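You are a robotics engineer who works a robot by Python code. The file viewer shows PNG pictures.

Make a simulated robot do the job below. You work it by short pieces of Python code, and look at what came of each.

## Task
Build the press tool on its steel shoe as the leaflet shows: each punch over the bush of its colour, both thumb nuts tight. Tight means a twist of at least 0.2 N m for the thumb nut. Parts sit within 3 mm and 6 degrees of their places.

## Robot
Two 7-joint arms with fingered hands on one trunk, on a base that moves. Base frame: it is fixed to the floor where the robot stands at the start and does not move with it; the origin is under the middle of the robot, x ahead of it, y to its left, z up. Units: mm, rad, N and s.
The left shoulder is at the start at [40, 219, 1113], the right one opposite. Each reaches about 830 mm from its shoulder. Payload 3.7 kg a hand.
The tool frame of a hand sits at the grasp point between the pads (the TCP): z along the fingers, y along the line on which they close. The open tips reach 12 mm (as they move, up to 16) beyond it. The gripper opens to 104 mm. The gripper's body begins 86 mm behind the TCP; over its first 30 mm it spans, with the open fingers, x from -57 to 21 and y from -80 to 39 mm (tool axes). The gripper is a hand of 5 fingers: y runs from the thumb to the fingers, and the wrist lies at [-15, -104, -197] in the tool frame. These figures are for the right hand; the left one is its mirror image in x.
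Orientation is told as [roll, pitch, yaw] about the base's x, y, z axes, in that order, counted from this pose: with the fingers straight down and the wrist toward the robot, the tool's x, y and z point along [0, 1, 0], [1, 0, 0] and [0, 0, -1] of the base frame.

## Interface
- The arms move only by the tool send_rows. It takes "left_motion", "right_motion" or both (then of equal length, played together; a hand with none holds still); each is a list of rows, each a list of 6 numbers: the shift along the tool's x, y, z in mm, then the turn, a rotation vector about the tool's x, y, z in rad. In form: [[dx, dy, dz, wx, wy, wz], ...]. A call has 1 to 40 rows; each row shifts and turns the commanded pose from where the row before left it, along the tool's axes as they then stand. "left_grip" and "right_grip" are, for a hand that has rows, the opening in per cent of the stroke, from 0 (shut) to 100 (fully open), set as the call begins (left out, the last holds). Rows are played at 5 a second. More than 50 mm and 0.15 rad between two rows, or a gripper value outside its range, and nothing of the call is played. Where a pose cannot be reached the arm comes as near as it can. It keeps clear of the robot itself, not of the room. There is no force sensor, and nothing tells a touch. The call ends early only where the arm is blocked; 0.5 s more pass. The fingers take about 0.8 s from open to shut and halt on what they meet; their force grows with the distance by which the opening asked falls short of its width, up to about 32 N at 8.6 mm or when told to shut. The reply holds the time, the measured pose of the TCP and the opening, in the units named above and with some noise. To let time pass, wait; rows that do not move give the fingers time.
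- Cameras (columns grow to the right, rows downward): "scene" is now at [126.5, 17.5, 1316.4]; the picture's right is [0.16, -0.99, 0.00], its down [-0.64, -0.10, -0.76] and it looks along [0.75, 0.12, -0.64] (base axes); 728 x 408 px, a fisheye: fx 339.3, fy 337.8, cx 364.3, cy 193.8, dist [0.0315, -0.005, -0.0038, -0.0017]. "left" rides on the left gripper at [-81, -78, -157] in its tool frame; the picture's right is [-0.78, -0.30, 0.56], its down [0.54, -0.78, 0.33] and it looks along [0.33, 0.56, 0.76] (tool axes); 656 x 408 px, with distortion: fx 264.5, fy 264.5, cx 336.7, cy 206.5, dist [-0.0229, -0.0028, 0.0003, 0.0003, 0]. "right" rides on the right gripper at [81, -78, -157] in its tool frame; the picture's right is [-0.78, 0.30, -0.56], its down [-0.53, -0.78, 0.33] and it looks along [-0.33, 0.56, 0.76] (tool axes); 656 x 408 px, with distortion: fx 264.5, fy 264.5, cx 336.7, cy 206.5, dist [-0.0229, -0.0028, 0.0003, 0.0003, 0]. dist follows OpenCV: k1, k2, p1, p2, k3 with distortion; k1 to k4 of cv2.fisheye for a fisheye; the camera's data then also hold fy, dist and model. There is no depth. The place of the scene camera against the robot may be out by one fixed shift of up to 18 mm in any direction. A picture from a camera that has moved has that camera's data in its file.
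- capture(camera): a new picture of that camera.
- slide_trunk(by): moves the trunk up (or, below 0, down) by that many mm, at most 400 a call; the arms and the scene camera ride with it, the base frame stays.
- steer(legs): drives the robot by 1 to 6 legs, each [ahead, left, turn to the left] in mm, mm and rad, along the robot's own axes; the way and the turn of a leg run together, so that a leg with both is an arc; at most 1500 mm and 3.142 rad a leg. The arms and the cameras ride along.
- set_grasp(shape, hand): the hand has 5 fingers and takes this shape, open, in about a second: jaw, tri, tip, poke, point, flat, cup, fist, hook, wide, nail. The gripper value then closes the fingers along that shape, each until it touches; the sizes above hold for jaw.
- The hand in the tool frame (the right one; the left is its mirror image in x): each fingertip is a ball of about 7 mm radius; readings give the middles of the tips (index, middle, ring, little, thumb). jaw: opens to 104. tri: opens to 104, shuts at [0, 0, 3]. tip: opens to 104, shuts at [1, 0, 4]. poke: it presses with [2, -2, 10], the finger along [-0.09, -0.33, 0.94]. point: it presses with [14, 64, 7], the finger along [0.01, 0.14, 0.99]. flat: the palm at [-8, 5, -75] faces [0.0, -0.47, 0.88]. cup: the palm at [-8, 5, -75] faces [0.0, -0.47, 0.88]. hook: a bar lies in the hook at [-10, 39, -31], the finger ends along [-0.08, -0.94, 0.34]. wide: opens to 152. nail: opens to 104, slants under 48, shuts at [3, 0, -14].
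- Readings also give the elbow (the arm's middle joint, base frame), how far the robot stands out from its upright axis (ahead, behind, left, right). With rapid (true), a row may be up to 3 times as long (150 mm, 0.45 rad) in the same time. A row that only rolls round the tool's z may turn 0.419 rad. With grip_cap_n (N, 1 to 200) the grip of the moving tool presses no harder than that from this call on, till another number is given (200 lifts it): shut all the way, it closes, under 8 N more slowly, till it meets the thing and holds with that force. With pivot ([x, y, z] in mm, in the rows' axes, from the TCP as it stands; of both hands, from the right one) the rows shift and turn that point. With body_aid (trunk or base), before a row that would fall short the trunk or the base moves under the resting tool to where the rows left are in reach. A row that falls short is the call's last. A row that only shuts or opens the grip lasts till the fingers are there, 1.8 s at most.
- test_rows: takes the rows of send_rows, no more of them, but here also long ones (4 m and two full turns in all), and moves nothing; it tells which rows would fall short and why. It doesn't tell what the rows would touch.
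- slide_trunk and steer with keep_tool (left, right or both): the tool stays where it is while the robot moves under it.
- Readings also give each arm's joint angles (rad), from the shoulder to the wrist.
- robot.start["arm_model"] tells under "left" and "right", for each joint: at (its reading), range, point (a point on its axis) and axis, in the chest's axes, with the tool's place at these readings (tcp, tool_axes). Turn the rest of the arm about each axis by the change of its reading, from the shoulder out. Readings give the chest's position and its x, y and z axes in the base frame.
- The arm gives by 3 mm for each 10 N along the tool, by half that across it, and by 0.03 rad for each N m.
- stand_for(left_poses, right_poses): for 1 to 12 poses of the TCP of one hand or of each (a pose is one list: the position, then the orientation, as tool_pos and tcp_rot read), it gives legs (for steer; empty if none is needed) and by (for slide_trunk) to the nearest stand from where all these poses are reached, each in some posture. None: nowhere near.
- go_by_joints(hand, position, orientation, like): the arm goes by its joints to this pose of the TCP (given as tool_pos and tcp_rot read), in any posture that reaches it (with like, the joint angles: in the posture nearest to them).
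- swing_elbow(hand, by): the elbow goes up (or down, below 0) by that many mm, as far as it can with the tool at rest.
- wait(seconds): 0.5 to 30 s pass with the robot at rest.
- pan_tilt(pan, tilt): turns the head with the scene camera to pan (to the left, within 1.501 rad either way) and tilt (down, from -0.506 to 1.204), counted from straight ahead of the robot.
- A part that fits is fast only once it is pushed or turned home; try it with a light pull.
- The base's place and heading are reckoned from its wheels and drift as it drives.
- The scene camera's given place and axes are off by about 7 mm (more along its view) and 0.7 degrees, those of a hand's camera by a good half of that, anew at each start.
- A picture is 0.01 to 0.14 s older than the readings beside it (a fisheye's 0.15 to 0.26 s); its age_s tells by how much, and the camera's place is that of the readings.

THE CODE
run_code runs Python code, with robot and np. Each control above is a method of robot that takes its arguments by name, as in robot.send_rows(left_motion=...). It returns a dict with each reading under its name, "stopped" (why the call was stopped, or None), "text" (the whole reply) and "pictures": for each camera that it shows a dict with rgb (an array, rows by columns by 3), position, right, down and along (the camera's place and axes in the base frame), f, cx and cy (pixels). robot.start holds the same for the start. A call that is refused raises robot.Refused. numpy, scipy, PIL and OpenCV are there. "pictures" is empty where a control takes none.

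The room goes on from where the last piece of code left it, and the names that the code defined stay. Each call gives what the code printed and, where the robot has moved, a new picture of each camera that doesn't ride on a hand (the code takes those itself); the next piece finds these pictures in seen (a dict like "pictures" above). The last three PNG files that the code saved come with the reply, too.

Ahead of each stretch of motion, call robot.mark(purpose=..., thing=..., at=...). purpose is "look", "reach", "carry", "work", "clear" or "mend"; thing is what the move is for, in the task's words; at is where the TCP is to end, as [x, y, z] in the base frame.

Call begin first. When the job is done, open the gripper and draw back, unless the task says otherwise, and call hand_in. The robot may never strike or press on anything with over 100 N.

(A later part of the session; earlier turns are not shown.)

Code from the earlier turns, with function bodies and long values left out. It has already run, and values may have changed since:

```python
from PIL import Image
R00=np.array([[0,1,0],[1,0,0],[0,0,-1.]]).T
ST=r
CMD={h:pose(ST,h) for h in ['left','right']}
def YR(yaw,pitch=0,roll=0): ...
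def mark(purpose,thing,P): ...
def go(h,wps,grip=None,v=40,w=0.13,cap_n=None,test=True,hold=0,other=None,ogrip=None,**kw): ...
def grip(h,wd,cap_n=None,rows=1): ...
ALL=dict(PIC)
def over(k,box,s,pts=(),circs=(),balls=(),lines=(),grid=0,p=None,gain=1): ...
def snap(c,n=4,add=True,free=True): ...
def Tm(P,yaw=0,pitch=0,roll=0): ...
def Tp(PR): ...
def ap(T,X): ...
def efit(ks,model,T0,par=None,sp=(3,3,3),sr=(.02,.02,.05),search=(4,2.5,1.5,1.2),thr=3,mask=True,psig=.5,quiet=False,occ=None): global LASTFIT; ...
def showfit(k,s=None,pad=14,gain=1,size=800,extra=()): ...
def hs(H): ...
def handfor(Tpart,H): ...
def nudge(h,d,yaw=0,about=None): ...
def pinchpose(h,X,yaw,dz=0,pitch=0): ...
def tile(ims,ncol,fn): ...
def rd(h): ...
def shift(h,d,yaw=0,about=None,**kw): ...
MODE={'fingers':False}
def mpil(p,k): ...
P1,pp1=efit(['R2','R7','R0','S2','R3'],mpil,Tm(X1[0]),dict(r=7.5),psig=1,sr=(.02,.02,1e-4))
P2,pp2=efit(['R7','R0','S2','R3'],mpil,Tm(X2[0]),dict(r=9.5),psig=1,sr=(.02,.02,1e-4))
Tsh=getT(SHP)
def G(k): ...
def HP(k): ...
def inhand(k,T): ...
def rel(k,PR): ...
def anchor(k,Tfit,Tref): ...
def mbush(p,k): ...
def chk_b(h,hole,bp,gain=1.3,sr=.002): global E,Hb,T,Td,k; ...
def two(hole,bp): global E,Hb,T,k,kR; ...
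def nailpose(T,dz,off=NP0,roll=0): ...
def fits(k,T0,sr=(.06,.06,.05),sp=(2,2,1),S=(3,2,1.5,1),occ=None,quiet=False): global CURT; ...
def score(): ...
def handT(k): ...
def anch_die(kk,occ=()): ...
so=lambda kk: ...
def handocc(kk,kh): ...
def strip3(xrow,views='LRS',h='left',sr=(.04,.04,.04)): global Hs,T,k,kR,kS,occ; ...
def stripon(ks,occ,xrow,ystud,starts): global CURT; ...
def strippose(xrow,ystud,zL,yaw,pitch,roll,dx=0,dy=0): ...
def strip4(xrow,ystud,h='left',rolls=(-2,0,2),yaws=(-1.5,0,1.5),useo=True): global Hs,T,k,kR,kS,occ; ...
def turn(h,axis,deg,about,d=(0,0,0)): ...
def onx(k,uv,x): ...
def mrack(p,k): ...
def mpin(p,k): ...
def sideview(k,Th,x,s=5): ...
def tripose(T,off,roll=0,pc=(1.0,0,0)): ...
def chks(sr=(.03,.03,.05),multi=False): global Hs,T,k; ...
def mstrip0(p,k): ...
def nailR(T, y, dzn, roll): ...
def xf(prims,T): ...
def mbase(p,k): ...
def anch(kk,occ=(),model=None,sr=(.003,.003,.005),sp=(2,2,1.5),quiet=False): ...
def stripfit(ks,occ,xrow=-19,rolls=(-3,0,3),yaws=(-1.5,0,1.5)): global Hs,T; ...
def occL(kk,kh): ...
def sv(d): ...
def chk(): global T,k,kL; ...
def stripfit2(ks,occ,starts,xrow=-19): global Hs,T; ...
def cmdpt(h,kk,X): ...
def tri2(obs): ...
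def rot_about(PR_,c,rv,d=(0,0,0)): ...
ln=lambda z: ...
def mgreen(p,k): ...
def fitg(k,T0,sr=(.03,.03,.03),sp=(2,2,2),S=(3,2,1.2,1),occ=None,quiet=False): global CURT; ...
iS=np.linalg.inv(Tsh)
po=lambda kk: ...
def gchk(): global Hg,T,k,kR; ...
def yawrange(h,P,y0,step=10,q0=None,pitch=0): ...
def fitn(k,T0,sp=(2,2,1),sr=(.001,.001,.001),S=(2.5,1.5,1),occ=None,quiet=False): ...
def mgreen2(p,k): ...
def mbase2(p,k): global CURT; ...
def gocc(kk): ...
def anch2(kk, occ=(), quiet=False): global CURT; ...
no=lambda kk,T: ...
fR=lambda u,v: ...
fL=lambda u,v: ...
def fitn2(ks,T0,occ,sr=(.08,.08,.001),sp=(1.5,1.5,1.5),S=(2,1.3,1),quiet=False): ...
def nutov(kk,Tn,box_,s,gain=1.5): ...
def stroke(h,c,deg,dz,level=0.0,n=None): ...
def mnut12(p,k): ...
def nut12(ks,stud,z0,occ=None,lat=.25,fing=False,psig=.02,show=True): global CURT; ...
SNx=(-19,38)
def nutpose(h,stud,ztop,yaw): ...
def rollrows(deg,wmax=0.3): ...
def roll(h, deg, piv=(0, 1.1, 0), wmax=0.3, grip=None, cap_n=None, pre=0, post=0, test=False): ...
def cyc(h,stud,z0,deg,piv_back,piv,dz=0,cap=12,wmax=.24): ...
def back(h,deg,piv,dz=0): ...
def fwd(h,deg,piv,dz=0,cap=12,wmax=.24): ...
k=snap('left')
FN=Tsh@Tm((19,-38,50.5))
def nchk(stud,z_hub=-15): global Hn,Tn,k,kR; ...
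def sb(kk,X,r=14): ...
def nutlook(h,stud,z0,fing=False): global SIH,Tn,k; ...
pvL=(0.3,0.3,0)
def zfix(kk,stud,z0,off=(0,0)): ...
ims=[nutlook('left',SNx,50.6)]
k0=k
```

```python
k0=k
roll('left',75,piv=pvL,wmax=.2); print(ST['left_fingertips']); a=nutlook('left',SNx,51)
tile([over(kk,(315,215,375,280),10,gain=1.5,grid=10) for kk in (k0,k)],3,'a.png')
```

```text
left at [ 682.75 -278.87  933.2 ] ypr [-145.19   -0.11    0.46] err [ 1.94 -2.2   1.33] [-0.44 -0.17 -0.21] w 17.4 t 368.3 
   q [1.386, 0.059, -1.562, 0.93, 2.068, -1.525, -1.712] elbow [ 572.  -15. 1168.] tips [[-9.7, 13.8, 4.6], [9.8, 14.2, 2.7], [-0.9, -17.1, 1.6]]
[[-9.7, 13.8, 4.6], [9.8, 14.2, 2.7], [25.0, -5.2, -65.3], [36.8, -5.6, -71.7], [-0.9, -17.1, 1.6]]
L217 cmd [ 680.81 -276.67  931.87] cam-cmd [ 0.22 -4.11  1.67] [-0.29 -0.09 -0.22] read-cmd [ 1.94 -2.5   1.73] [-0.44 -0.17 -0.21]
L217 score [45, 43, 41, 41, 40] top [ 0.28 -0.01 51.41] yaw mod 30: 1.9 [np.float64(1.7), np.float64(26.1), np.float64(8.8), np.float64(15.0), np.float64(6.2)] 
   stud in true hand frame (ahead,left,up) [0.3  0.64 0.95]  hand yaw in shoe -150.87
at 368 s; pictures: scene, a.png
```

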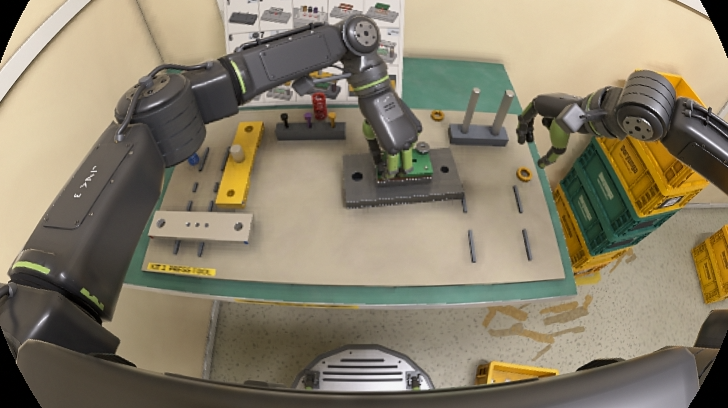

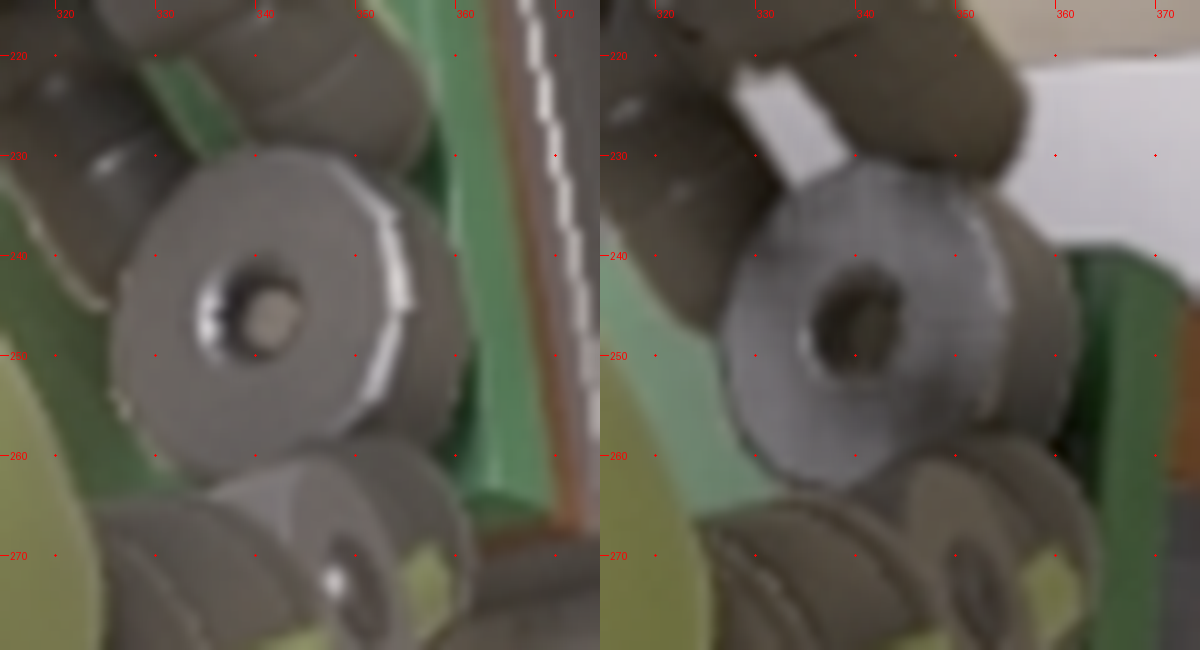

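```python
back('left',165,pvL); a=nutlook('left',SNx,50.5); zfix(k,SNx,50.3,(.5,-.35))
go('left',[nudge('left',(0,0,-0.5))],grip=0,cap_n=20,test=False,hold=3); print(ST['left_fingertips']); k0=snap('left')
roll('left',75,piv=pvL,wmax=.2); print(ST['left_fingertips']); a=nutlook('left',SNx,51)
tile([over(kk,(315,215,375,280),10,gain=1.5,grid=10) for kk in (k0,k)],3,'a.png')
```

```text
left at [ 679.45 -278.5   933.7 ] ypr [20.06 -0.11 -0.17] err [-1.12 -1.03  1.83] [-0.12 -0.17  0.03] w 38.8 t 371.6 
   q [1.377, 0.096, -1.681, 1.7, 0.764, -1.723, 1.962] elbow [ 567.   -8. 1166.] tips [[-8.8, 26.3, 3.6], [9.5, 26.0, 4.0], [0.3, -26.9, 3.2]]
L218 cmd [ 680.56 -277.47  931.87] cam-cmd [-1.6  -2.1   2.29] [-0.22 -0.19  0.16] read-cmd [-1.12 -1.33  2.23] [-0.12 -0.17  0.03]
L218 score [57, 57, 56, 49, 47] top [ 0.81 -0.68 50.24] yaw mod 30: 6.6 [np.float64(6.5), np.float64(4.6), np.float64(8.2), np.float64(28.6), np.float64(15.4)] 
   stud in true hand frame (ahead,left,up) [0.63 0.3  0.12]  hand yaw in shoe 14.32
L218 score [46, 45, 45, 45, 41] top [ 0.03 -0.02 50.26] yaw mod 30: 1.4 [np.float64(1.4), np.float64(4.6), np.float64(28.3), np.float64(8.5), np.float64(15.5)] 
left at [ 679.3  -276.72  933.6 ] ypr [20.06 -0.11 -0.06] err [-1.26  0.75  2.23] [-0.01 -0.13  0.03] w 15.0 t 373.6 
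   q [1.377, 0.094, -1.682, 1.695, 0.763, -1.723, 1.958] elbow [ 567.   -8. 1166.] tips [[-10.2, 15.2, 4.3], [10.5, 12.5, 2.9], [1.4, -16.7, 3.1]]
[[-10.2, 15.2, 4.3], [10.5, 12.5, 2.9], [24.1, -6.6, -63.1], [36.1, -6.9, -68.3], [1.4, -16.7, 3.1]]
L219 cmd [ 680.56 -277.47  931.37] cam-cmd [ 0.09 -0.71  0.79] [-0.04 -0.16  0.05] read-cmd [-1.26  0.45  2.63] [-0.01 -0.13  0.03]
left at [ 682.64 -276.99  934.2 ] ypr [-55.29  -0.29   0.46] err [2.32 0.02 2.83] [ 0.03 -0.54 -0.31] w 15.3 t 375.6 
   q [1.524, 0.408, -1.826, 1.77, 1.087, -0.74, 0.621] elbow [ 557.   91. 1210.] tips [[-8.1, 16.0, 4.1], [9.7, 13.2, 4.3], [-0.7, -17.3, 3.3]]
[[-8.1, 16.0, 4.1], [9.7, 13.2, 4.3], [24.9, -3.1, -64.9], [37.7, -5.5, -70.5], [-0.7, -17.3, 3.3]]
L220 cmd [ 680.32 -277.01  931.37] cam-cmd [ 2.57 -1.55  2.59] [-0.04 -0.43 -0.22] read-cmd [ 2.32 -0.28  3.23] [ 0.03 -0.54 -0.31]
L220 score [54, 52, 51, 49, 43] top [-0.08 -0.48 51.55] yaw mod 30: 27.5 [np.float64(27.6), np.float64(26.4), np.float64(24.8), np.float64(29.5), np.float64(7.3)] 
   stud in true hand frame (ahead,left,up) [-0.18 -1.15  0.81]  hand yaw in shoe -60.66
at 376 s; pictures: scene, a.png
```

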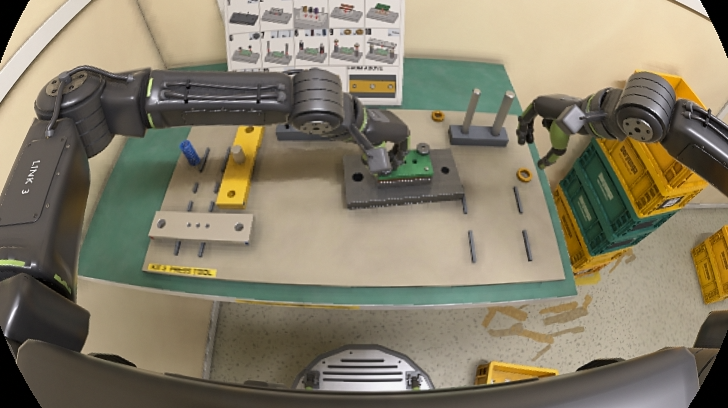

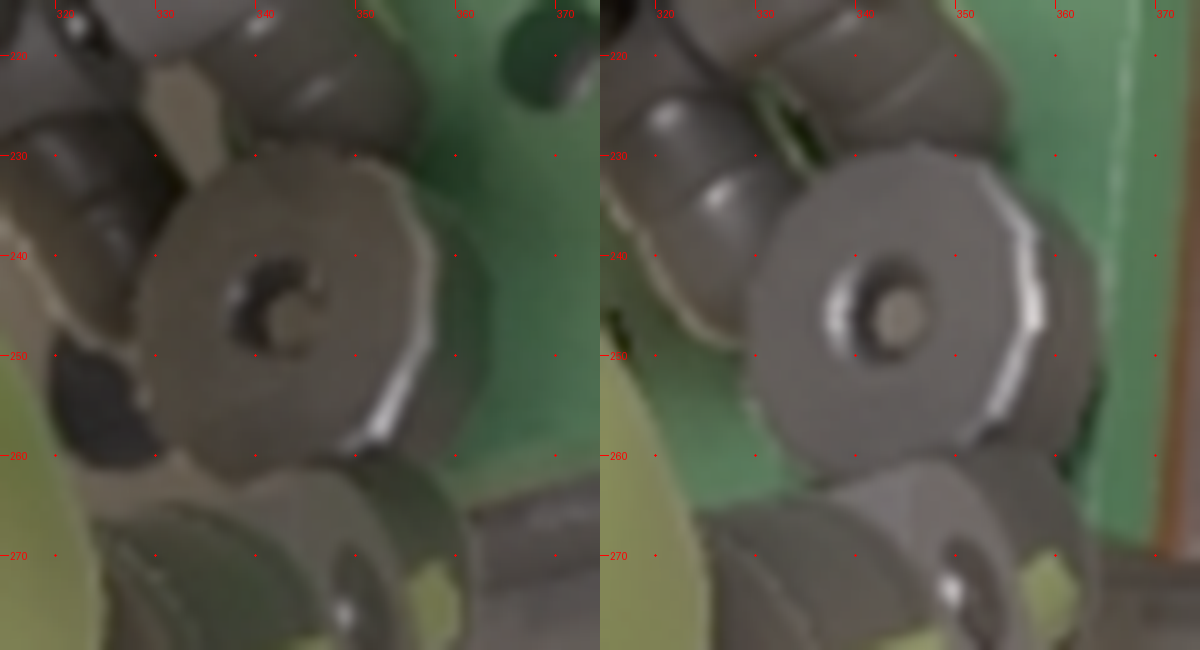

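```python
k0=k
roll('left',15,piv=pvL,wmax=.13,cap_n=200,pre=1); print(ST['left_fingertips']); a=nutlook('left',SNx,51.3)
tile([over(kk,(315,215,375,280),10,gain=1.5,grid=10) for kk in (k0,k)],3,'a.png')
```

```text
left at [ 684.71 -276.96  933.9 ] ypr [-69.9   -0.4    0.29] err [ 4.35 -0.05  2.53] [-0.28 -0.41  0.08] w 11.5 t 377.0 
   q [1.529, 0.412, -1.827, 1.677, 1.431, -0.649, 0.098] elbow [ 559.   96. 1210.] tips [[-14.5, 13.7, 4.3], [4.5, 13.3, 2.9], [2.6, -15.2, 2.5]]
[[-14.5, 13.7, 4.3], [4.5, 13.3, 2.9], [24.9, -3.1, -64.9], [37.7, -5.5, -70.5], [2.6, -15.2, 2.5]]
L221 cmd [ 680.35 -276.91  931.37] cam-cmd [ 5.43 -2.51  3.26] [-0.43 -0.43  0.06] read-cmd [ 4.35 -0.35  2.93] [-0.28 -0.41  0.08]
L221 score [51, 51, 49, 48, 47] top [ 0.13  0.07 50.85] yaw mod 30: 26.9 [np.float64(27.4), np.float64(1.1), np.float64(25.5), np.float64(24.1), np.float64(9.4)] 
   stud in true hand frame (ahead,left,up) [-0.24 -3.74  1.13]  hand yaw in shoe -75.50
at 377 s; pictures: scene, a.png
```

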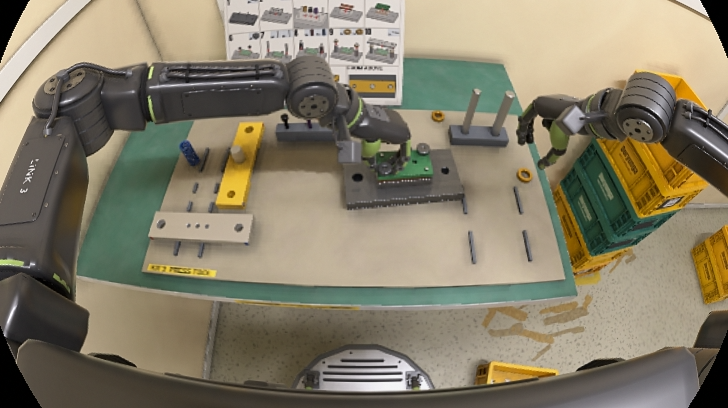

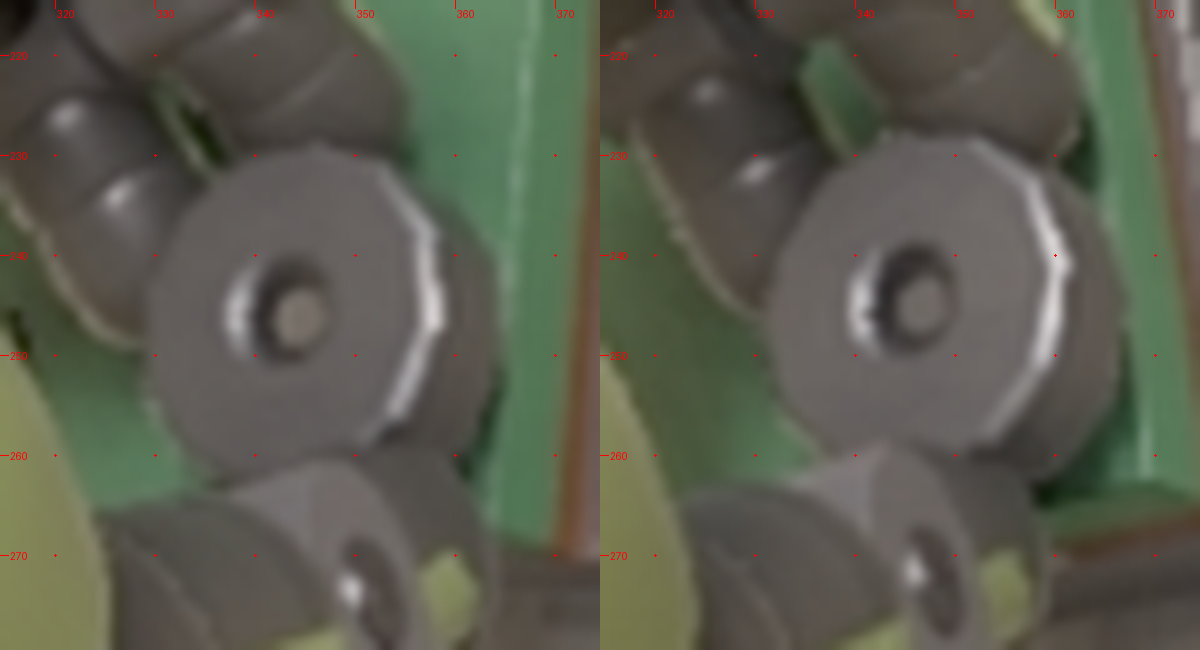

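```python
k0=k
grip('left',36,rows=1); print(ST['left_fingertips']); a=nutlook('left',SNx,51)
print('spring back',hs(np.linalg.inv(HP(k0))@HP(k)@Tp(((0,0,0),R00.T))))
k1=k
grip('left',0,cap_n=20,rows=1); print(ST['left_fingertips']); a=nutlook('left',SNx,51); k2=k
roll('left',14,piv=pvL,wmax=.09); print(ST['left_fingertips']); a=nutlook('left',SNx,51)
tile([over(kk,(315,215,375,280),9,gain=1.5,grid=10) for kk in (k1,k2,k)],3,'a.png')
```

```text
left at [ 680.13 -278.67  932.1 ] ypr [-70.07   0.    -0.23] err [-0.22 -1.77  0.73] [-0.08  0.22 -0.09] w 35.8 t 378.3 
   q [1.527, 0.408, -1.826, 1.677, 1.445, -0.658, 0.093] elbow [ 554.   90. 1212.] tips [[-9.7, 24.8, 4.1], [7.5, 26.2, 3.7], [0.3, -26.6, 3.2]]
[[-9.7, 24.8, 4.1], [7.5, 26.2, 3.7], [25.0, -6.0, -59.6], [37.0, -7.8, -63.9], [0.3, -26.6, 3.2]]
L222 cmd [ 680.35 -276.91  931.37] cam-cmd [-1.88 -2.11  1.5 ] [-0.13  0.24 -0.16] read-cmd [-0.22 -2.07  1.13] [-0.08  0.22 -0.09]
L222 score [71, 71, 70, 66, 63] top [-0.23 -0.   51.59] yaw mod 30: 22.5 [np.float64(22.0), np.float64(25.0), np.float64(27.5), np.float64(1.7), np.float64(14.2)] 
   stud in true hand frame (ahead,left,up) [1.45 2.39 1.46]  hand yaw in shoe -75.68
spring back [-1.7  -6.14  0.43] ypr [-0.18  0.36 -0.38]
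left at [ 679.88 -277.17  934.4 ] ypr [-70.07  -0.11  -0.23] err [-0.48 -0.26  3.03] [-0.19  0.18 -0.09] w 16.7 t 379.8 
   q [1.527, 0.408, -1.826, 1.679, 1.443, -0.656, 0.094] elbow [ 554.   90. 1212.] tips [[-9.8, 14.5, 2.8], [8.8, 17.5, 4.4], [0.4, -15.8, 2.7]]
[[-9.8, 14.5, 2.8], [8.8, 17.5, 4.4], [24.8, -7.3, -61.0], [36.0, -6.7, -67.1], [0.4, -15.8, 2.7]]
L223 cmd [ 680.35 -276.91  931.37] cam-cmd [-2.2  -2.57  1.36] [-0.18  0.23 -0.17] read-cmd [-0.48 -0.56  3.43] [-0.19  0.18 -0.09]
L223 score [50, 47, 47, 46, 46] top [-0.06 -0.06 51.31] yaw mod 30: 26.7 [np.float64(26.9), np.float64(24.5), np.float64(20.5), np.float64(12.2), np.float64(3.3)] 
   stud in true hand frame (ahead,left,up) [1.19 2.81 1.31]  hand yaw in shoe -75.72
left at [ 679.84 -276.72  934.3 ] ypr [-83.82  -0.06  -0.34] err [-0.57  0.1   2.93] [-0.09  0.34  0.16] w 16.4 t 381.1 
   q [1.491, 0.394, -1.761, 1.573, 1.742, -0.737, -0.4] elbow [ 552.   86. 1199.] tips [[-9.2, 14.1, 3.8], [8.8, 17.4, 3.0], [-3.4, -15.3, 3.2]]
[[-9.2, 14.1, 3.8], [8.8, 17.4, 3.0], [25.4, -5.5, -64.9], [37.2, -4.9, -69.9], [-3.4, -15.3, 3.2]]
L224 cmd [ 680.41 -276.82  931.37] cam-cmd [-1.81 -2.69  2.5 ] [-0.11  0.37  0.04] read-cmd [-0.57 -0.2   3.33] [-0.09  0.34  0.16]
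L224 score [42, 42, 42, 41, 38] top [-0.01  0.11 50.88] yaw mod 30: 27.7 [np.float64(27.9), np.float64(1.7), np.float64(24.1), np.float64(26.5), np.float64(9.1)] 
   stud in true hand frame (ahead,left,up) [1.44 3.04 1.04]  hand yaw in shoe -89.48
at 381 s; pictures: scene, a.png
```

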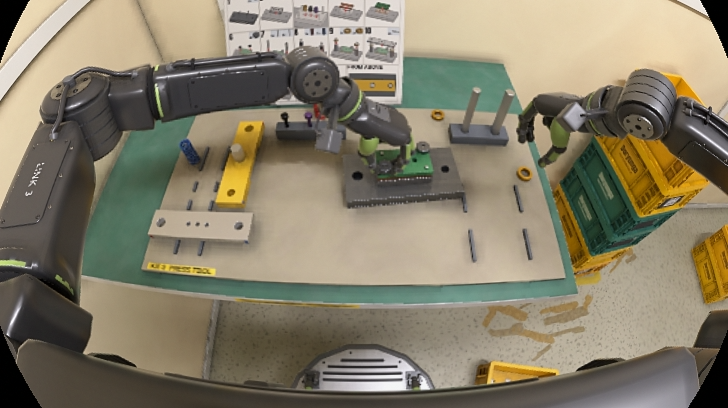

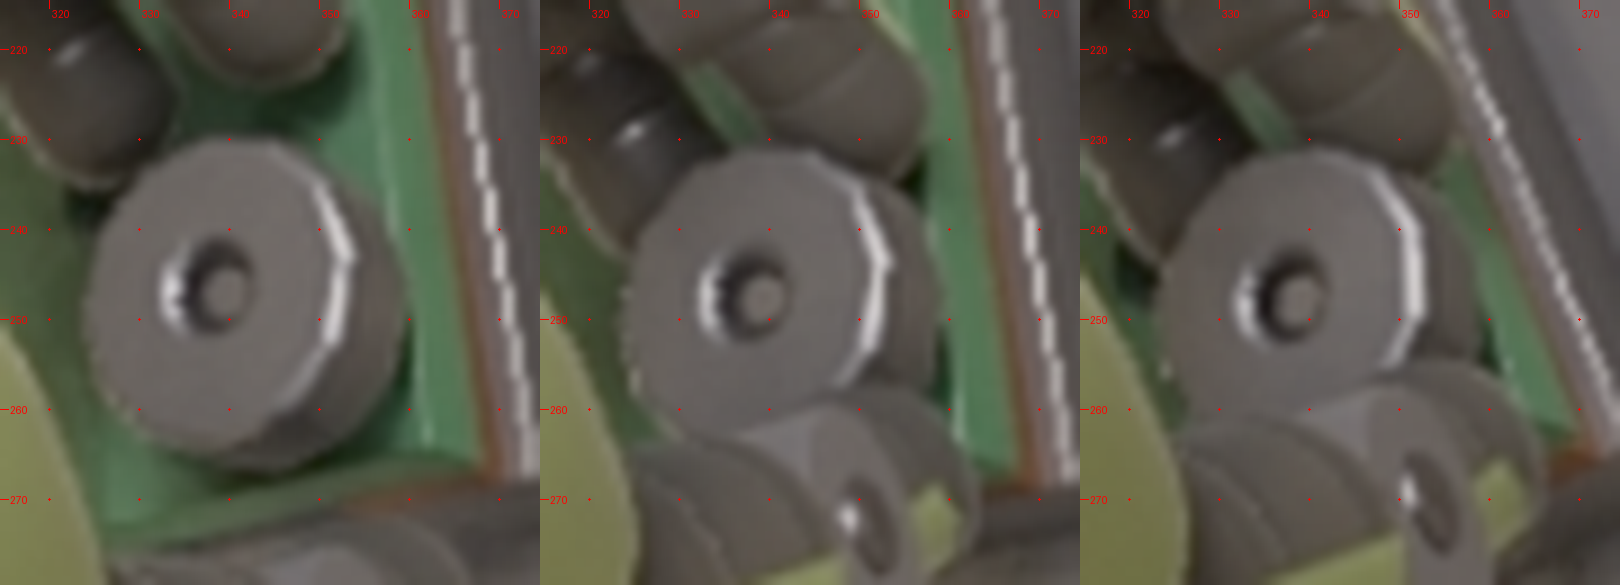

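```python
grip('left',0,cap_n=8,rows=2); print(ST['left_fingertips']); a=nutlook('left',SNx,51); z0_=SIH[2]; k1=k; r0=rd('left')
shift('left',(0,0,6.0),v=2); print(ST['left_fingertips']); a=nutlook('left',SNx,51)
print('hand rose (camera)',(iS@HP(k))[2,3]-(iS@HP(k1))[2,3])
tile([over(kk,(315,215,375,280),9,gain=1.5,grid=10) for kk in (k1,k)],3,'a.png')
```

```text
left at [ 679.56 -277.15  934.4 ] ypr [-83.82   0.11  -0.4 ] err [-0.85 -0.33  3.03] [0.07 0.41 0.16] w 17.2 t 382.0 
   q [1.492, 0.393, -1.763, 1.573, 1.74, -0.737, -0.394] elbow [ 558.   87. 1198.] tips [[-9.2, 14.1, 3.8], [8.8, 17.4, 3.5], [-2.2, -15.7, 3.3]]
[[-9.2, 14.1, 3.8], [8.8, 17.4, 3.5], [24.3, -3.9, -65.5], [37.2, -4.9, -69.9], [-2.2, -15.7, 3.3]]
L225 cmd [ 680.41 -276.82  931.37] cam-cmd [-1.54 -2.67  1.89] [0.03 0.33 0.22] read-cmd [-0.85 -0.63  3.43] [0.07 0.41 0.16]
L225 score [51, 50, 49, 49, 44] top [-0.03  0.07 51.15] yaw mod 30: 25.9 [np.float64(26.2), np.float64(1.4), np.float64(24.7), np.float64(22.8), np.float64(11.1)] 
   stud in true hand frame (ahead,left,up) [1.2  3.52 0.76]  hand yaw in shoe -89.37
left at [ 678.69 -277.98  935.5 ] ypr [-83.94   0.34  -0.52] err [-1.72 -1.16 -1.87] [0.29 0.55 0.04] w 15.0 t 383.1 
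   q [1.496, 0.394, -1.759, 1.576, 1.742, -0.745, -0.393] elbow [ 557.   87. 1199.] tips [[-9.1, 15.1, 5.1], [9.4, 18.4, 3.5], [-1.0, -15.2, 3.4]]
   wanted [0. 0. 6.] read [-0.88 -0.83  1.1 ]
[[-9.1, 15.1, 5.1], [9.4, 18.4, 3.5], [24.3, -3.9, -65.5], [37.2, -4.9, -69.9], [-1.0, -15.2, 3.4]]
L226 cmd [ 680.41 -276.82  937.37] cam-cmd [-1.75 -1.86 -2.29] [0.25 0.66 0.19] read-cmd [-1.72 -1.46 -1.47] [0.29 0.55 0.04]
L226 score [45, 45, 45, 45, 40] top [-0.05  0.02 50.97] yaw mod 30: 26.0 [np.float64(25.9), np.float64(27.5), np.float64(23.8), np.float64(1.4), np.float64(11.4)] 
   stud in true hand frame (ahead,left,up) [ 1.85  3.91 -1.32]  hand yaw in shoe -89.48
hand rose (camera) 1.9216751398918177
at 383 s; pictures: scene, a.png
```

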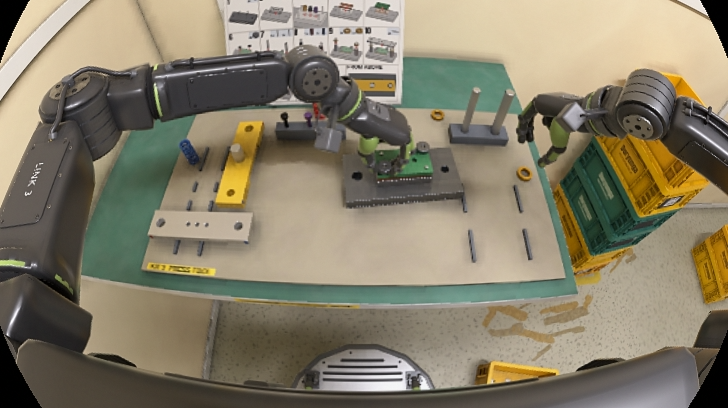

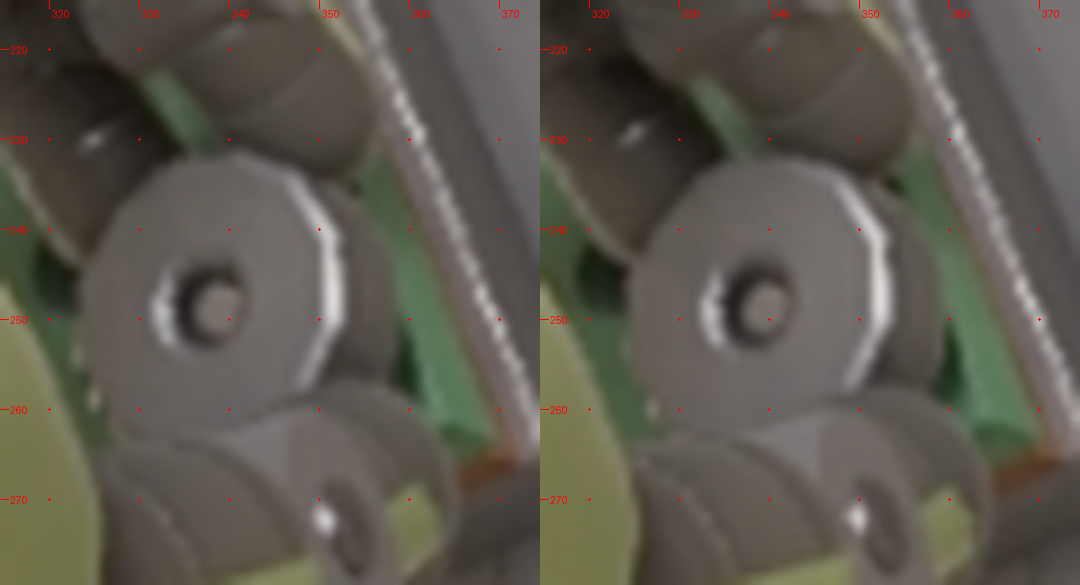

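```python
print(pp1,pp2)
P_,R_=CMD['left']; LP=np.array([730,-30,1000.])
mark('clear','thumb nut',LP)
grip('left',40,rows=1)
PP2=np.array([819.3,-527.2,998.]); PP1=np.array([819.9,-457.2,998.])
tg=pinchpose('right',PP2+[0,0,-15],20); hov=(tg[0]+[1,1,36],tg[1])
mark('reach','thick pillar',tg[0])
wl=[(P_+[0,0,30],R_),(P_+[10,70,65],YR(-72)),(LP,YR(-45))]
PR_,RR_=CMD['right']
wr=[(PR_+[70,-4,22],YR(17)),hov]
go('left',wl,other=wr,v=26,hold=1)
k=snap('right'); kL=snap('left')
tile([Image.fromarray(ALL[kk]['rgb']).resize((984,612),Image.LANCZOS) for kk in (kL,k)],2,'a.png')
```

```text
{'r': np.float64(7.606915119025715)} {'r': np.float64(9.749046915810183)}
left at [ 678.91 -278.5   939.  ] ypr [-83.94   0.17  -0.46] err [-1.5  -1.68  1.63] [0.12 0.47 0.04] w 40.5 t 384.3 
   q [1.499, 0.396, -1.754, 1.576, 1.745, -0.749, -0.396] elbow [ 558.   91. 1201.] tips [[-9.3, 26.8, 4.5], [8.8, 26.9, 4.1], [0.4, -27.6, 3.3]]
left at [ 729.2   -29.62 1001.5 ] ypr [-45.49   0.23  -0.17] err [-0.8   0.38  1.5 ] [ 0.04  0.28 -0.49] w 40.4 t 388.1 
   q [1.655, 1.009, -1.798, 1.789, 1.595, -0.764, -0.023] elbow [ 443.  245. 1247.] tips [[-9.3, 26.8, 4.5], [8.8, 26.9, 4.1], [0.4, -27.6, 3.3]]
right at [ 820.58 -528.48 1020.4 ] ypr [19.48  0.06  0.  ] err [-0.52 -0.65  3.7 ] [-0.02  0.05 -0.52] w 36.5 t 388.1 
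   q [1.728, 0.937, -1.862, 1.456, 1.552, -0.782, 0.216] elbow [ 460. -697. 1264.] tips [[8.9, 25.0, 4.2], [-9.4, 25.0, 3.8], [0.4, -26.8, 2.4]]
R227 cmd [ 821.1  -527.82 1016.7 ] cam-cmd [-1.49 -1.71  2.22] [-0.01  0.05 -0.45] read-cmd [-0.82 -0.45  1.9 ] [-0.02  0.05 -0.52]
L228 cmd [ 730.  -30. 1000.] cam-cmd [-0.2  -2.49  1.22] [ 0.01  0.35 -0.26] read-cmd [-0.8   0.08  1.9 ] [ 0.04  0.28 -0.49]
at 388 s; pictures: scene, a.png
```

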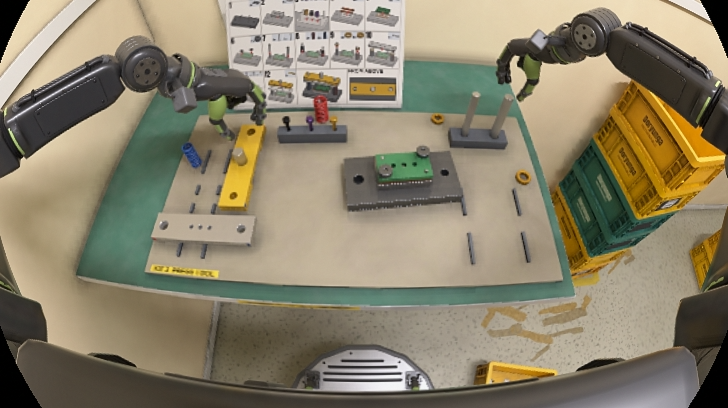

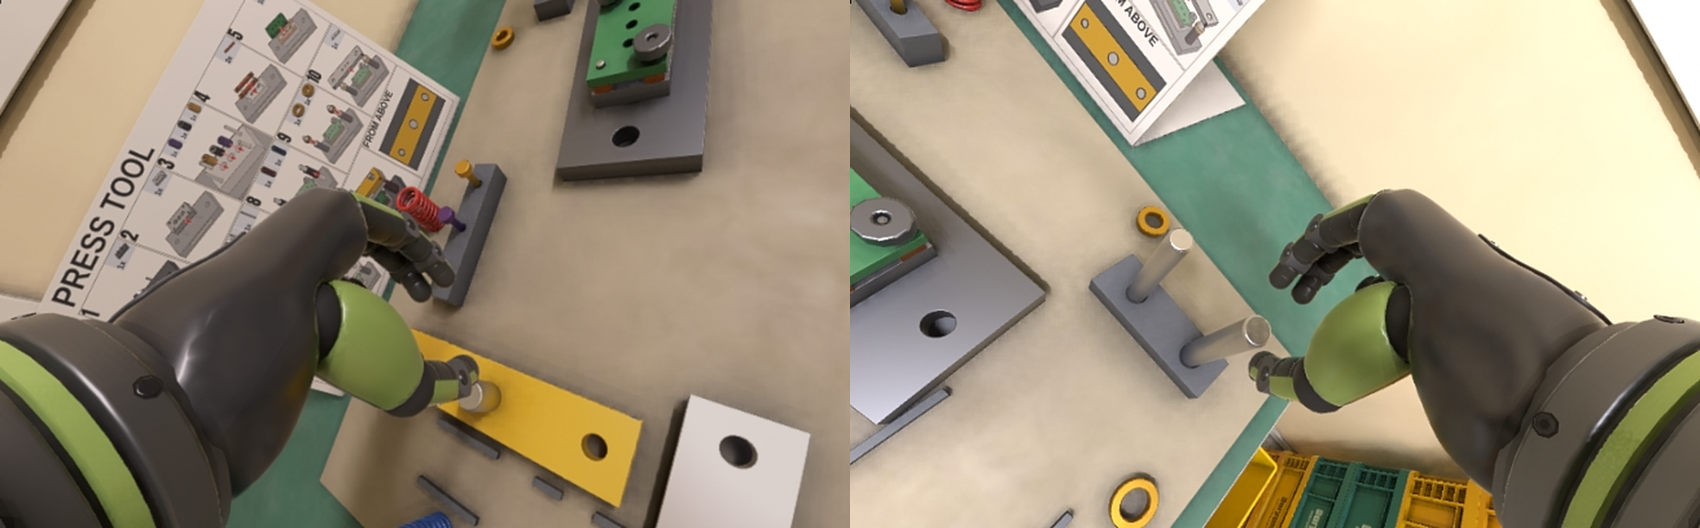

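```python
def fitp(ks,T0,par,model=mpil,sp=(2,2,.7),sr=(.01,.01,.001),S=(3,2,1.2,1),occ=None,quiet=False,fing=True):
    MODE['fingers']=fing
    T,_=efit(ks,model,T0,par,psig=.02,sp=sp,sr=sr,search=S,occ=occ,quiet=quiet); MODE['fingers']=False; return T
Tp2=fitp(k,Tm(PP2,20),pp2); print('in hand',hs(inhand(k,Tp2))); a1=showfit(k,size=600,pad=20)
anch2(kL,[no(kL,FN),no(kL,Tsh@Tm((-19,38,50.5)))])
HL=ap(Tsh,(0,85,0)); HR=ap(Tsh,(0,-85,0))
cs=[(HL+[0,0,-d],10.5,c) for d,c in ((0,(0,255,0)),(15,(255,0,255)),(20,(0,255,255)),(24,(255,255,0)))]
tile([a1,over(kL,sb(kL,HL,20),14,gain=2.2,circs=cs),over('L203',sb('L203',HL,26),11,gain=1.2,circs=cs),over(kL,(440,0,540,90),7,gain=1.4)],2,'a.png')
```

```text
fit ['R227'] [ 817.43 -526.16  998.53] ypr [20.    0.18  0.21] {'r': 9.76} sd [0.35 0.17 0.56] [0.22 0.44 0.06] n [92] rms 0.21
in hand [ -2.11   3.13 -19.29] ypr [0.27 0.15 0.21]
fit ['L228'] [ 706.2  -315.8   881.15] ypr [ 5.68 -0.28 -0.03] {} sd [0.13 0.32 0.26] [0.13 0.13 0.09] n [202] rms 0.23
at 388 s; pictures: a.png
```

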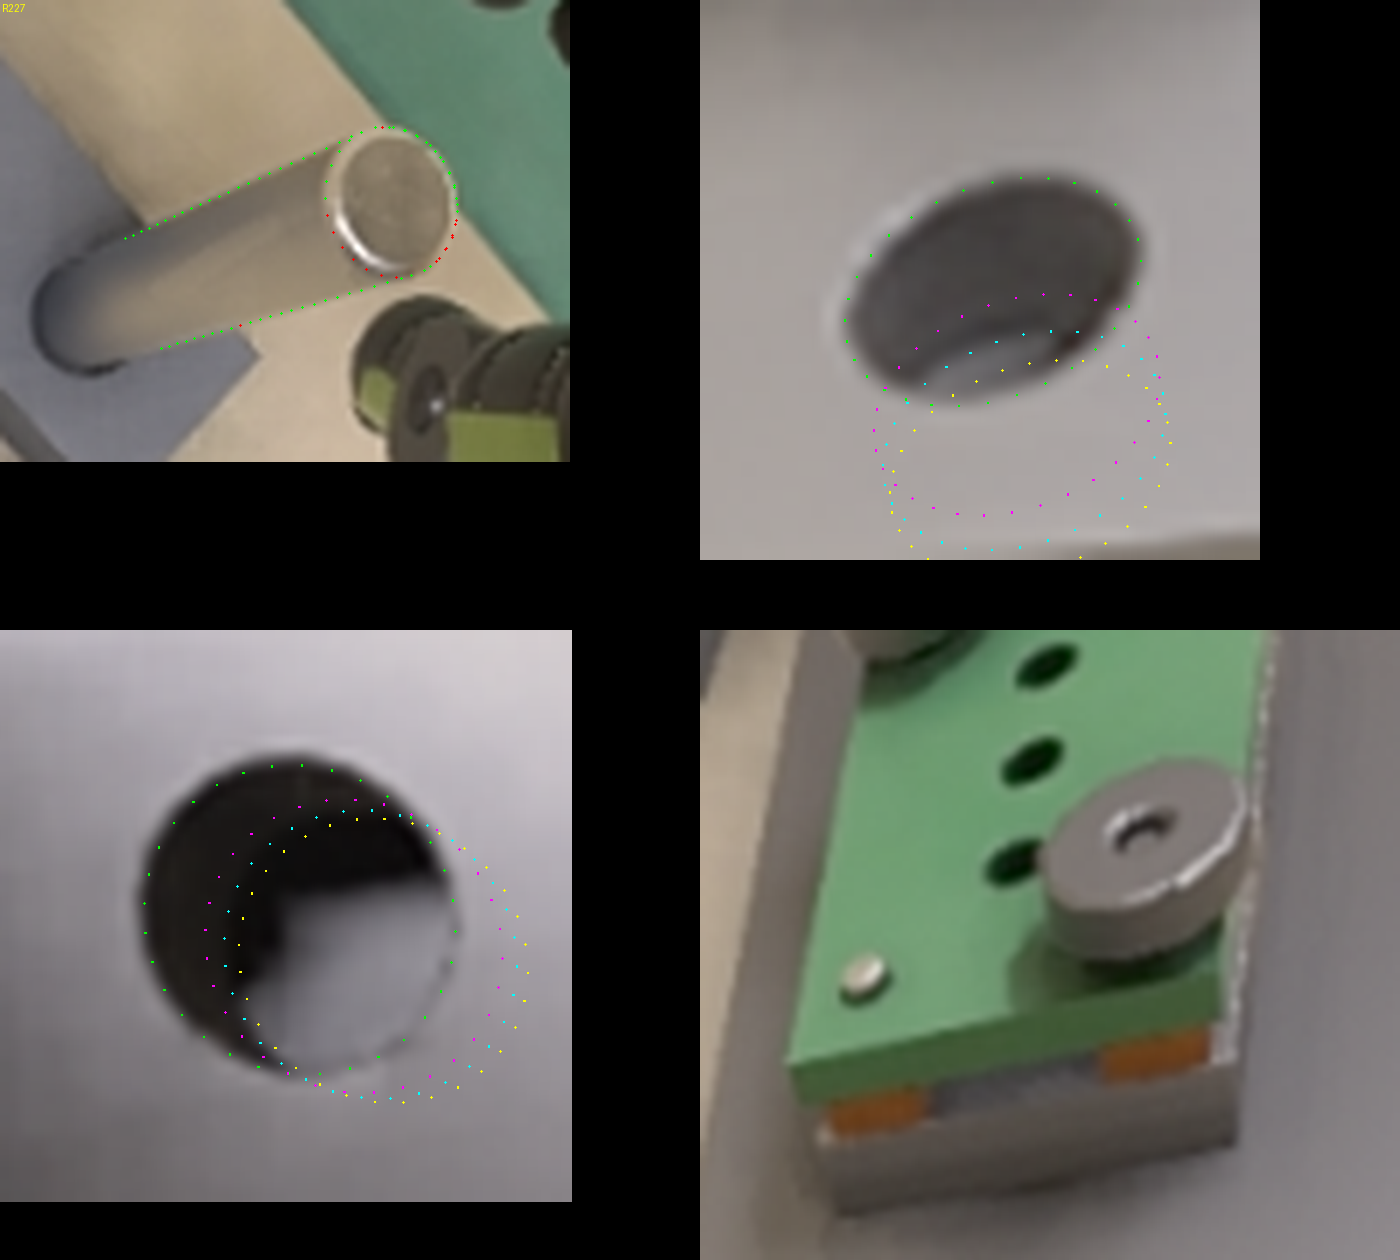

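```python
tg=pinchpose('right',Tp2[:3,3]+[0,0,-14]-YR(20)@R00.T@np.array([1.1,0,0]),20)
cm=rel(k,tg)
go('right',[(cm[0]+[0,0,22],cm[1]),cm],v=7,grip=34,hold=1)
k=snap('right')
Tp2=fitp(k,Tp2,pp2); print('in hand',hs(inhand(k,Tp2))); showfit(k,size=700,pad=30).save('a.png')
```

```text
right at [ 817.13 -526.87  987.4 ] ypr [20.11  0.11 -0.06] err [-0.7   0.74  6.29] [-0.1   0.12 -0.15] w 32.4 t 390.6 
   q [1.658, 0.937, -1.869, 1.459, 1.508, -0.714, 0.229] elbow [ 460. -701. 1246.] tips [[8.5, 24.8, 4.0], [-8.9, 24.2, 3.5], [0.1, -25.1, 2.4]]
R229 cmd [ 817.83 -527.61  981.11] cam-cmd [-1.47 -0.49  3.14] [ 0.05  0.14 -0.14] read-cmd [-1.    0.94  4.49] [-0.1   0.12 -0.15]
fit ['R229'] [ 817.07 -526.19  998.72] ypr [20.    0.23  0.41] {'r': 9.75} sd [0.36 0.18 0.51] [0.19 0.4  0.06] n [78] rms 0.22
in hand [ 0.33  1.22 15.48] ypr [-0.18  0.19  0.41]
at 391 s; pictures: scene, a.png
```

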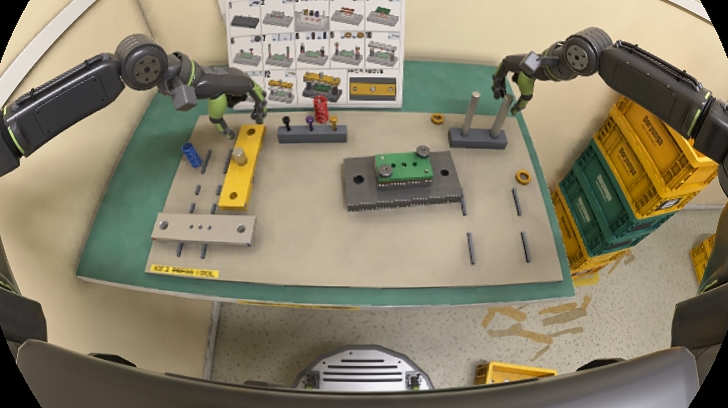

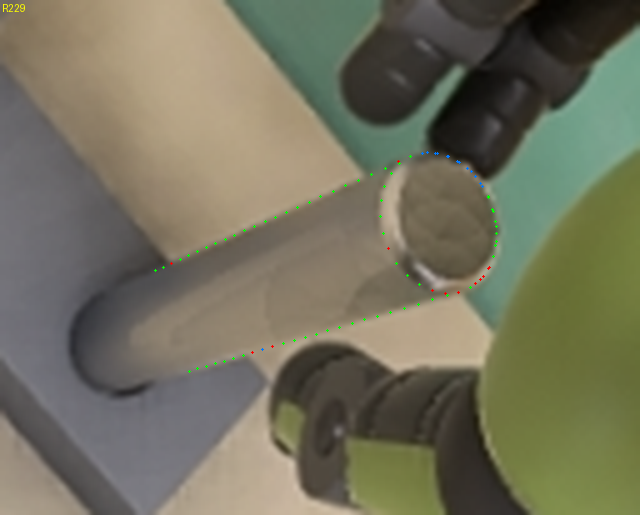

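```python
grip('right',0,cap_n=16,rows=2); print(ST['right_fingertips'])
mark('carry','thick pillar',HL+[0,0,105])
P_,R_=CMD['right']
go('right',[(P_+[0,0,45],R_)],v=8)
print(ST['right_fingertips'])
k=snap('right')
def mpil2(p,k): return [('y',(0,0),p['r'],-136,-4,40),('c',(0,0,-1),p['r'],'far'),('c',(0,0,-p['L']+1.2),p['r'],'near')]
q2=dict(r=9.76,L=140.)
Hp=inhand('R229',Tp2)
MODE['fingers']=True
T,pa=efit(k,mpil2,HP(k)@Hp,q2,psig=.02,sp=(1.5,1.5,.7),sr=(.04,.04,.001),search=(5,3,2,1.2,1)); MODE['fingers']=False
Hp=inhand(k,T); print('in hand',hs(Hp)); showfit(k,size=800,pad=30).save('a.png')
```

```text
right at [ 816.61 -527.09  987.1 ] ypr [20.11  0.11  0.06] err [-1.22  0.52  5.99] [ 0.01  0.16 -0.15] w 12.1 t 392.3 
   q [1.656, 0.939, -1.869, 1.461, 1.508, -0.712, 0.23] elbow [ 460. -701. 1246.] tips [[8.9, 10.2, 4.0], [-9.4, 13.0, 2.8], [-0.5, -12.6, 3.2]]
[[8.9, 10.2, 4.0], [-9.4, 13.0, 2.8], [-24.8, -7.6, -62.5], [-36.0, -6.4, -67.2], [-0.5, -12.6, 3.2]]
right at [ 817.48 -528.41 1030.8 ] ypr [20.11  0.11  0.06] err [-0.36 -0.8   4.69] [ 0.01  0.16 -0.15] w 10.5 t 394.1 
   q [1.747, 0.949, -1.855, 1.475, 1.56, -0.805, 0.209] elbow [ 456. -702. 1264.] tips [[8.9, 10.2, 4.0], [-7.5, 13.0, 3.5], [-0.5, -12.6, 3.2]]
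[[8.9, 10.2, 4.0], [-7.5, 13.0, 3.5], [-24.7, -4.7, -66.2], [-37.7, -5.2, -71.5], [-0.5, -12.6, 3.2]]
R230 cmd [ 817.83 -527.61 1026.11] cam-cmd [-2.3 -0.7  4.1] [ 0.08  0.21 -0.15] read-cmd [-0.66 -0.6   2.89] [ 0.01  0.16 -0.15]
fit ['R230'] [ 817.44 -526.23 1043.73] ypr [19.99  0.69 -0.99] {'r': 9.76, 'L': 140.0} sd [0.55 0.24 0.57] [0.11 0.2  0.06] n [80] rms 0.17
in hand [ 0.93  1.51 15.73] ypr [-0.2   0.63 -1.04]
at 394 s; pictures: scene, a.png
```

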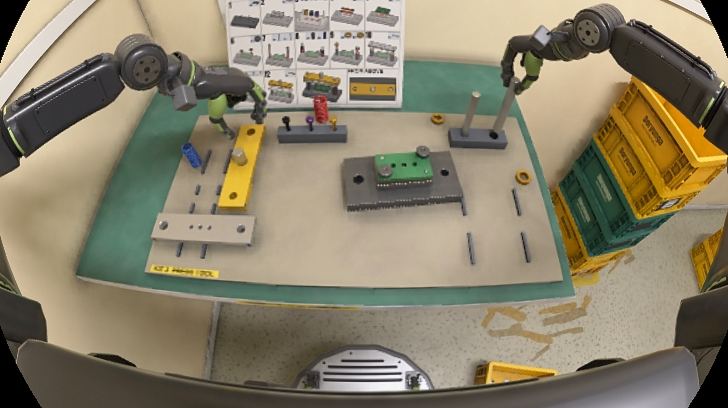

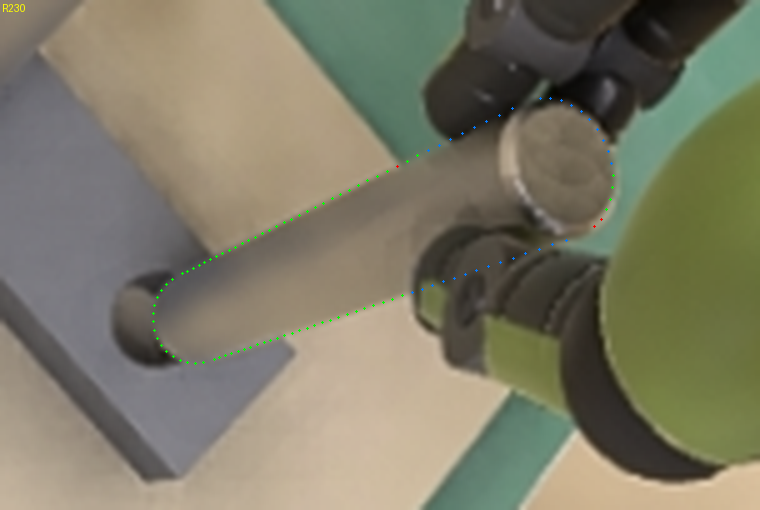

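```python
Pg,Rg=handfor(Tm(HL+[0,0,147],20),Hp); Pg,Rg=rel(k,(Pg,Rg))
P_,R_=CMD['right']
go('right',[(P_+[-30,6,35],R_),(np.array([745,-450,1078.]),R_),(np.array([706,-300,1080.]),Rg),(Pg+[1,-6,45],Rg),(Pg,Rg)],v=24,hold=2)
print(ST['right_fingertips'])
k=snap('right'); kL=snap('left')
tile([over(k,(130,130,400,370),3),over(kL,(400,0,600,160),4,gain=1.3)],2,'a.png')
```

```text
right at [ 696.77 -230.28 1016.7 ] ypr [20.11 -0.46  0.69] err [0.39 0.29 4.23] [-0.37  0.14 -0.16] w 10.4 t 399.1 
   q [1.773, 0.415, -1.869, 1.93, 1.004, -1.08, 1.384] elbow [ 551. -564. 1289.] tips [[8.9, 10.2, 4.0], [-9.1, 13.0, 3.7], [1.3, -14.4, 3.0]]
[[8.9, 10.2, 4.0], [-9.1, 13.0, 3.7], [-24.7, -4.7, -66.2], [-37.7, -5.2, -71.5], [1.3, -14.4, 3.0]]
R231 cmd [ 696.38 -230.57 1012.47] cam-cmd [-1.41  0.39  2.75] [-0.28  0.02 -0.21] read-cmd [0.09 0.49 2.43] [-0.37  0.14 -0.16]
L232 cmd [ 730.  -30. 1000.] cam-cmd [-0.87  0.29  4.41] [-0.07  0.4  -0.27] read-cmd [-1.61  1.27  4.1 ] [ 0.04  0.28 -0.49]
at 399 s; pictures: scene, a.png
```

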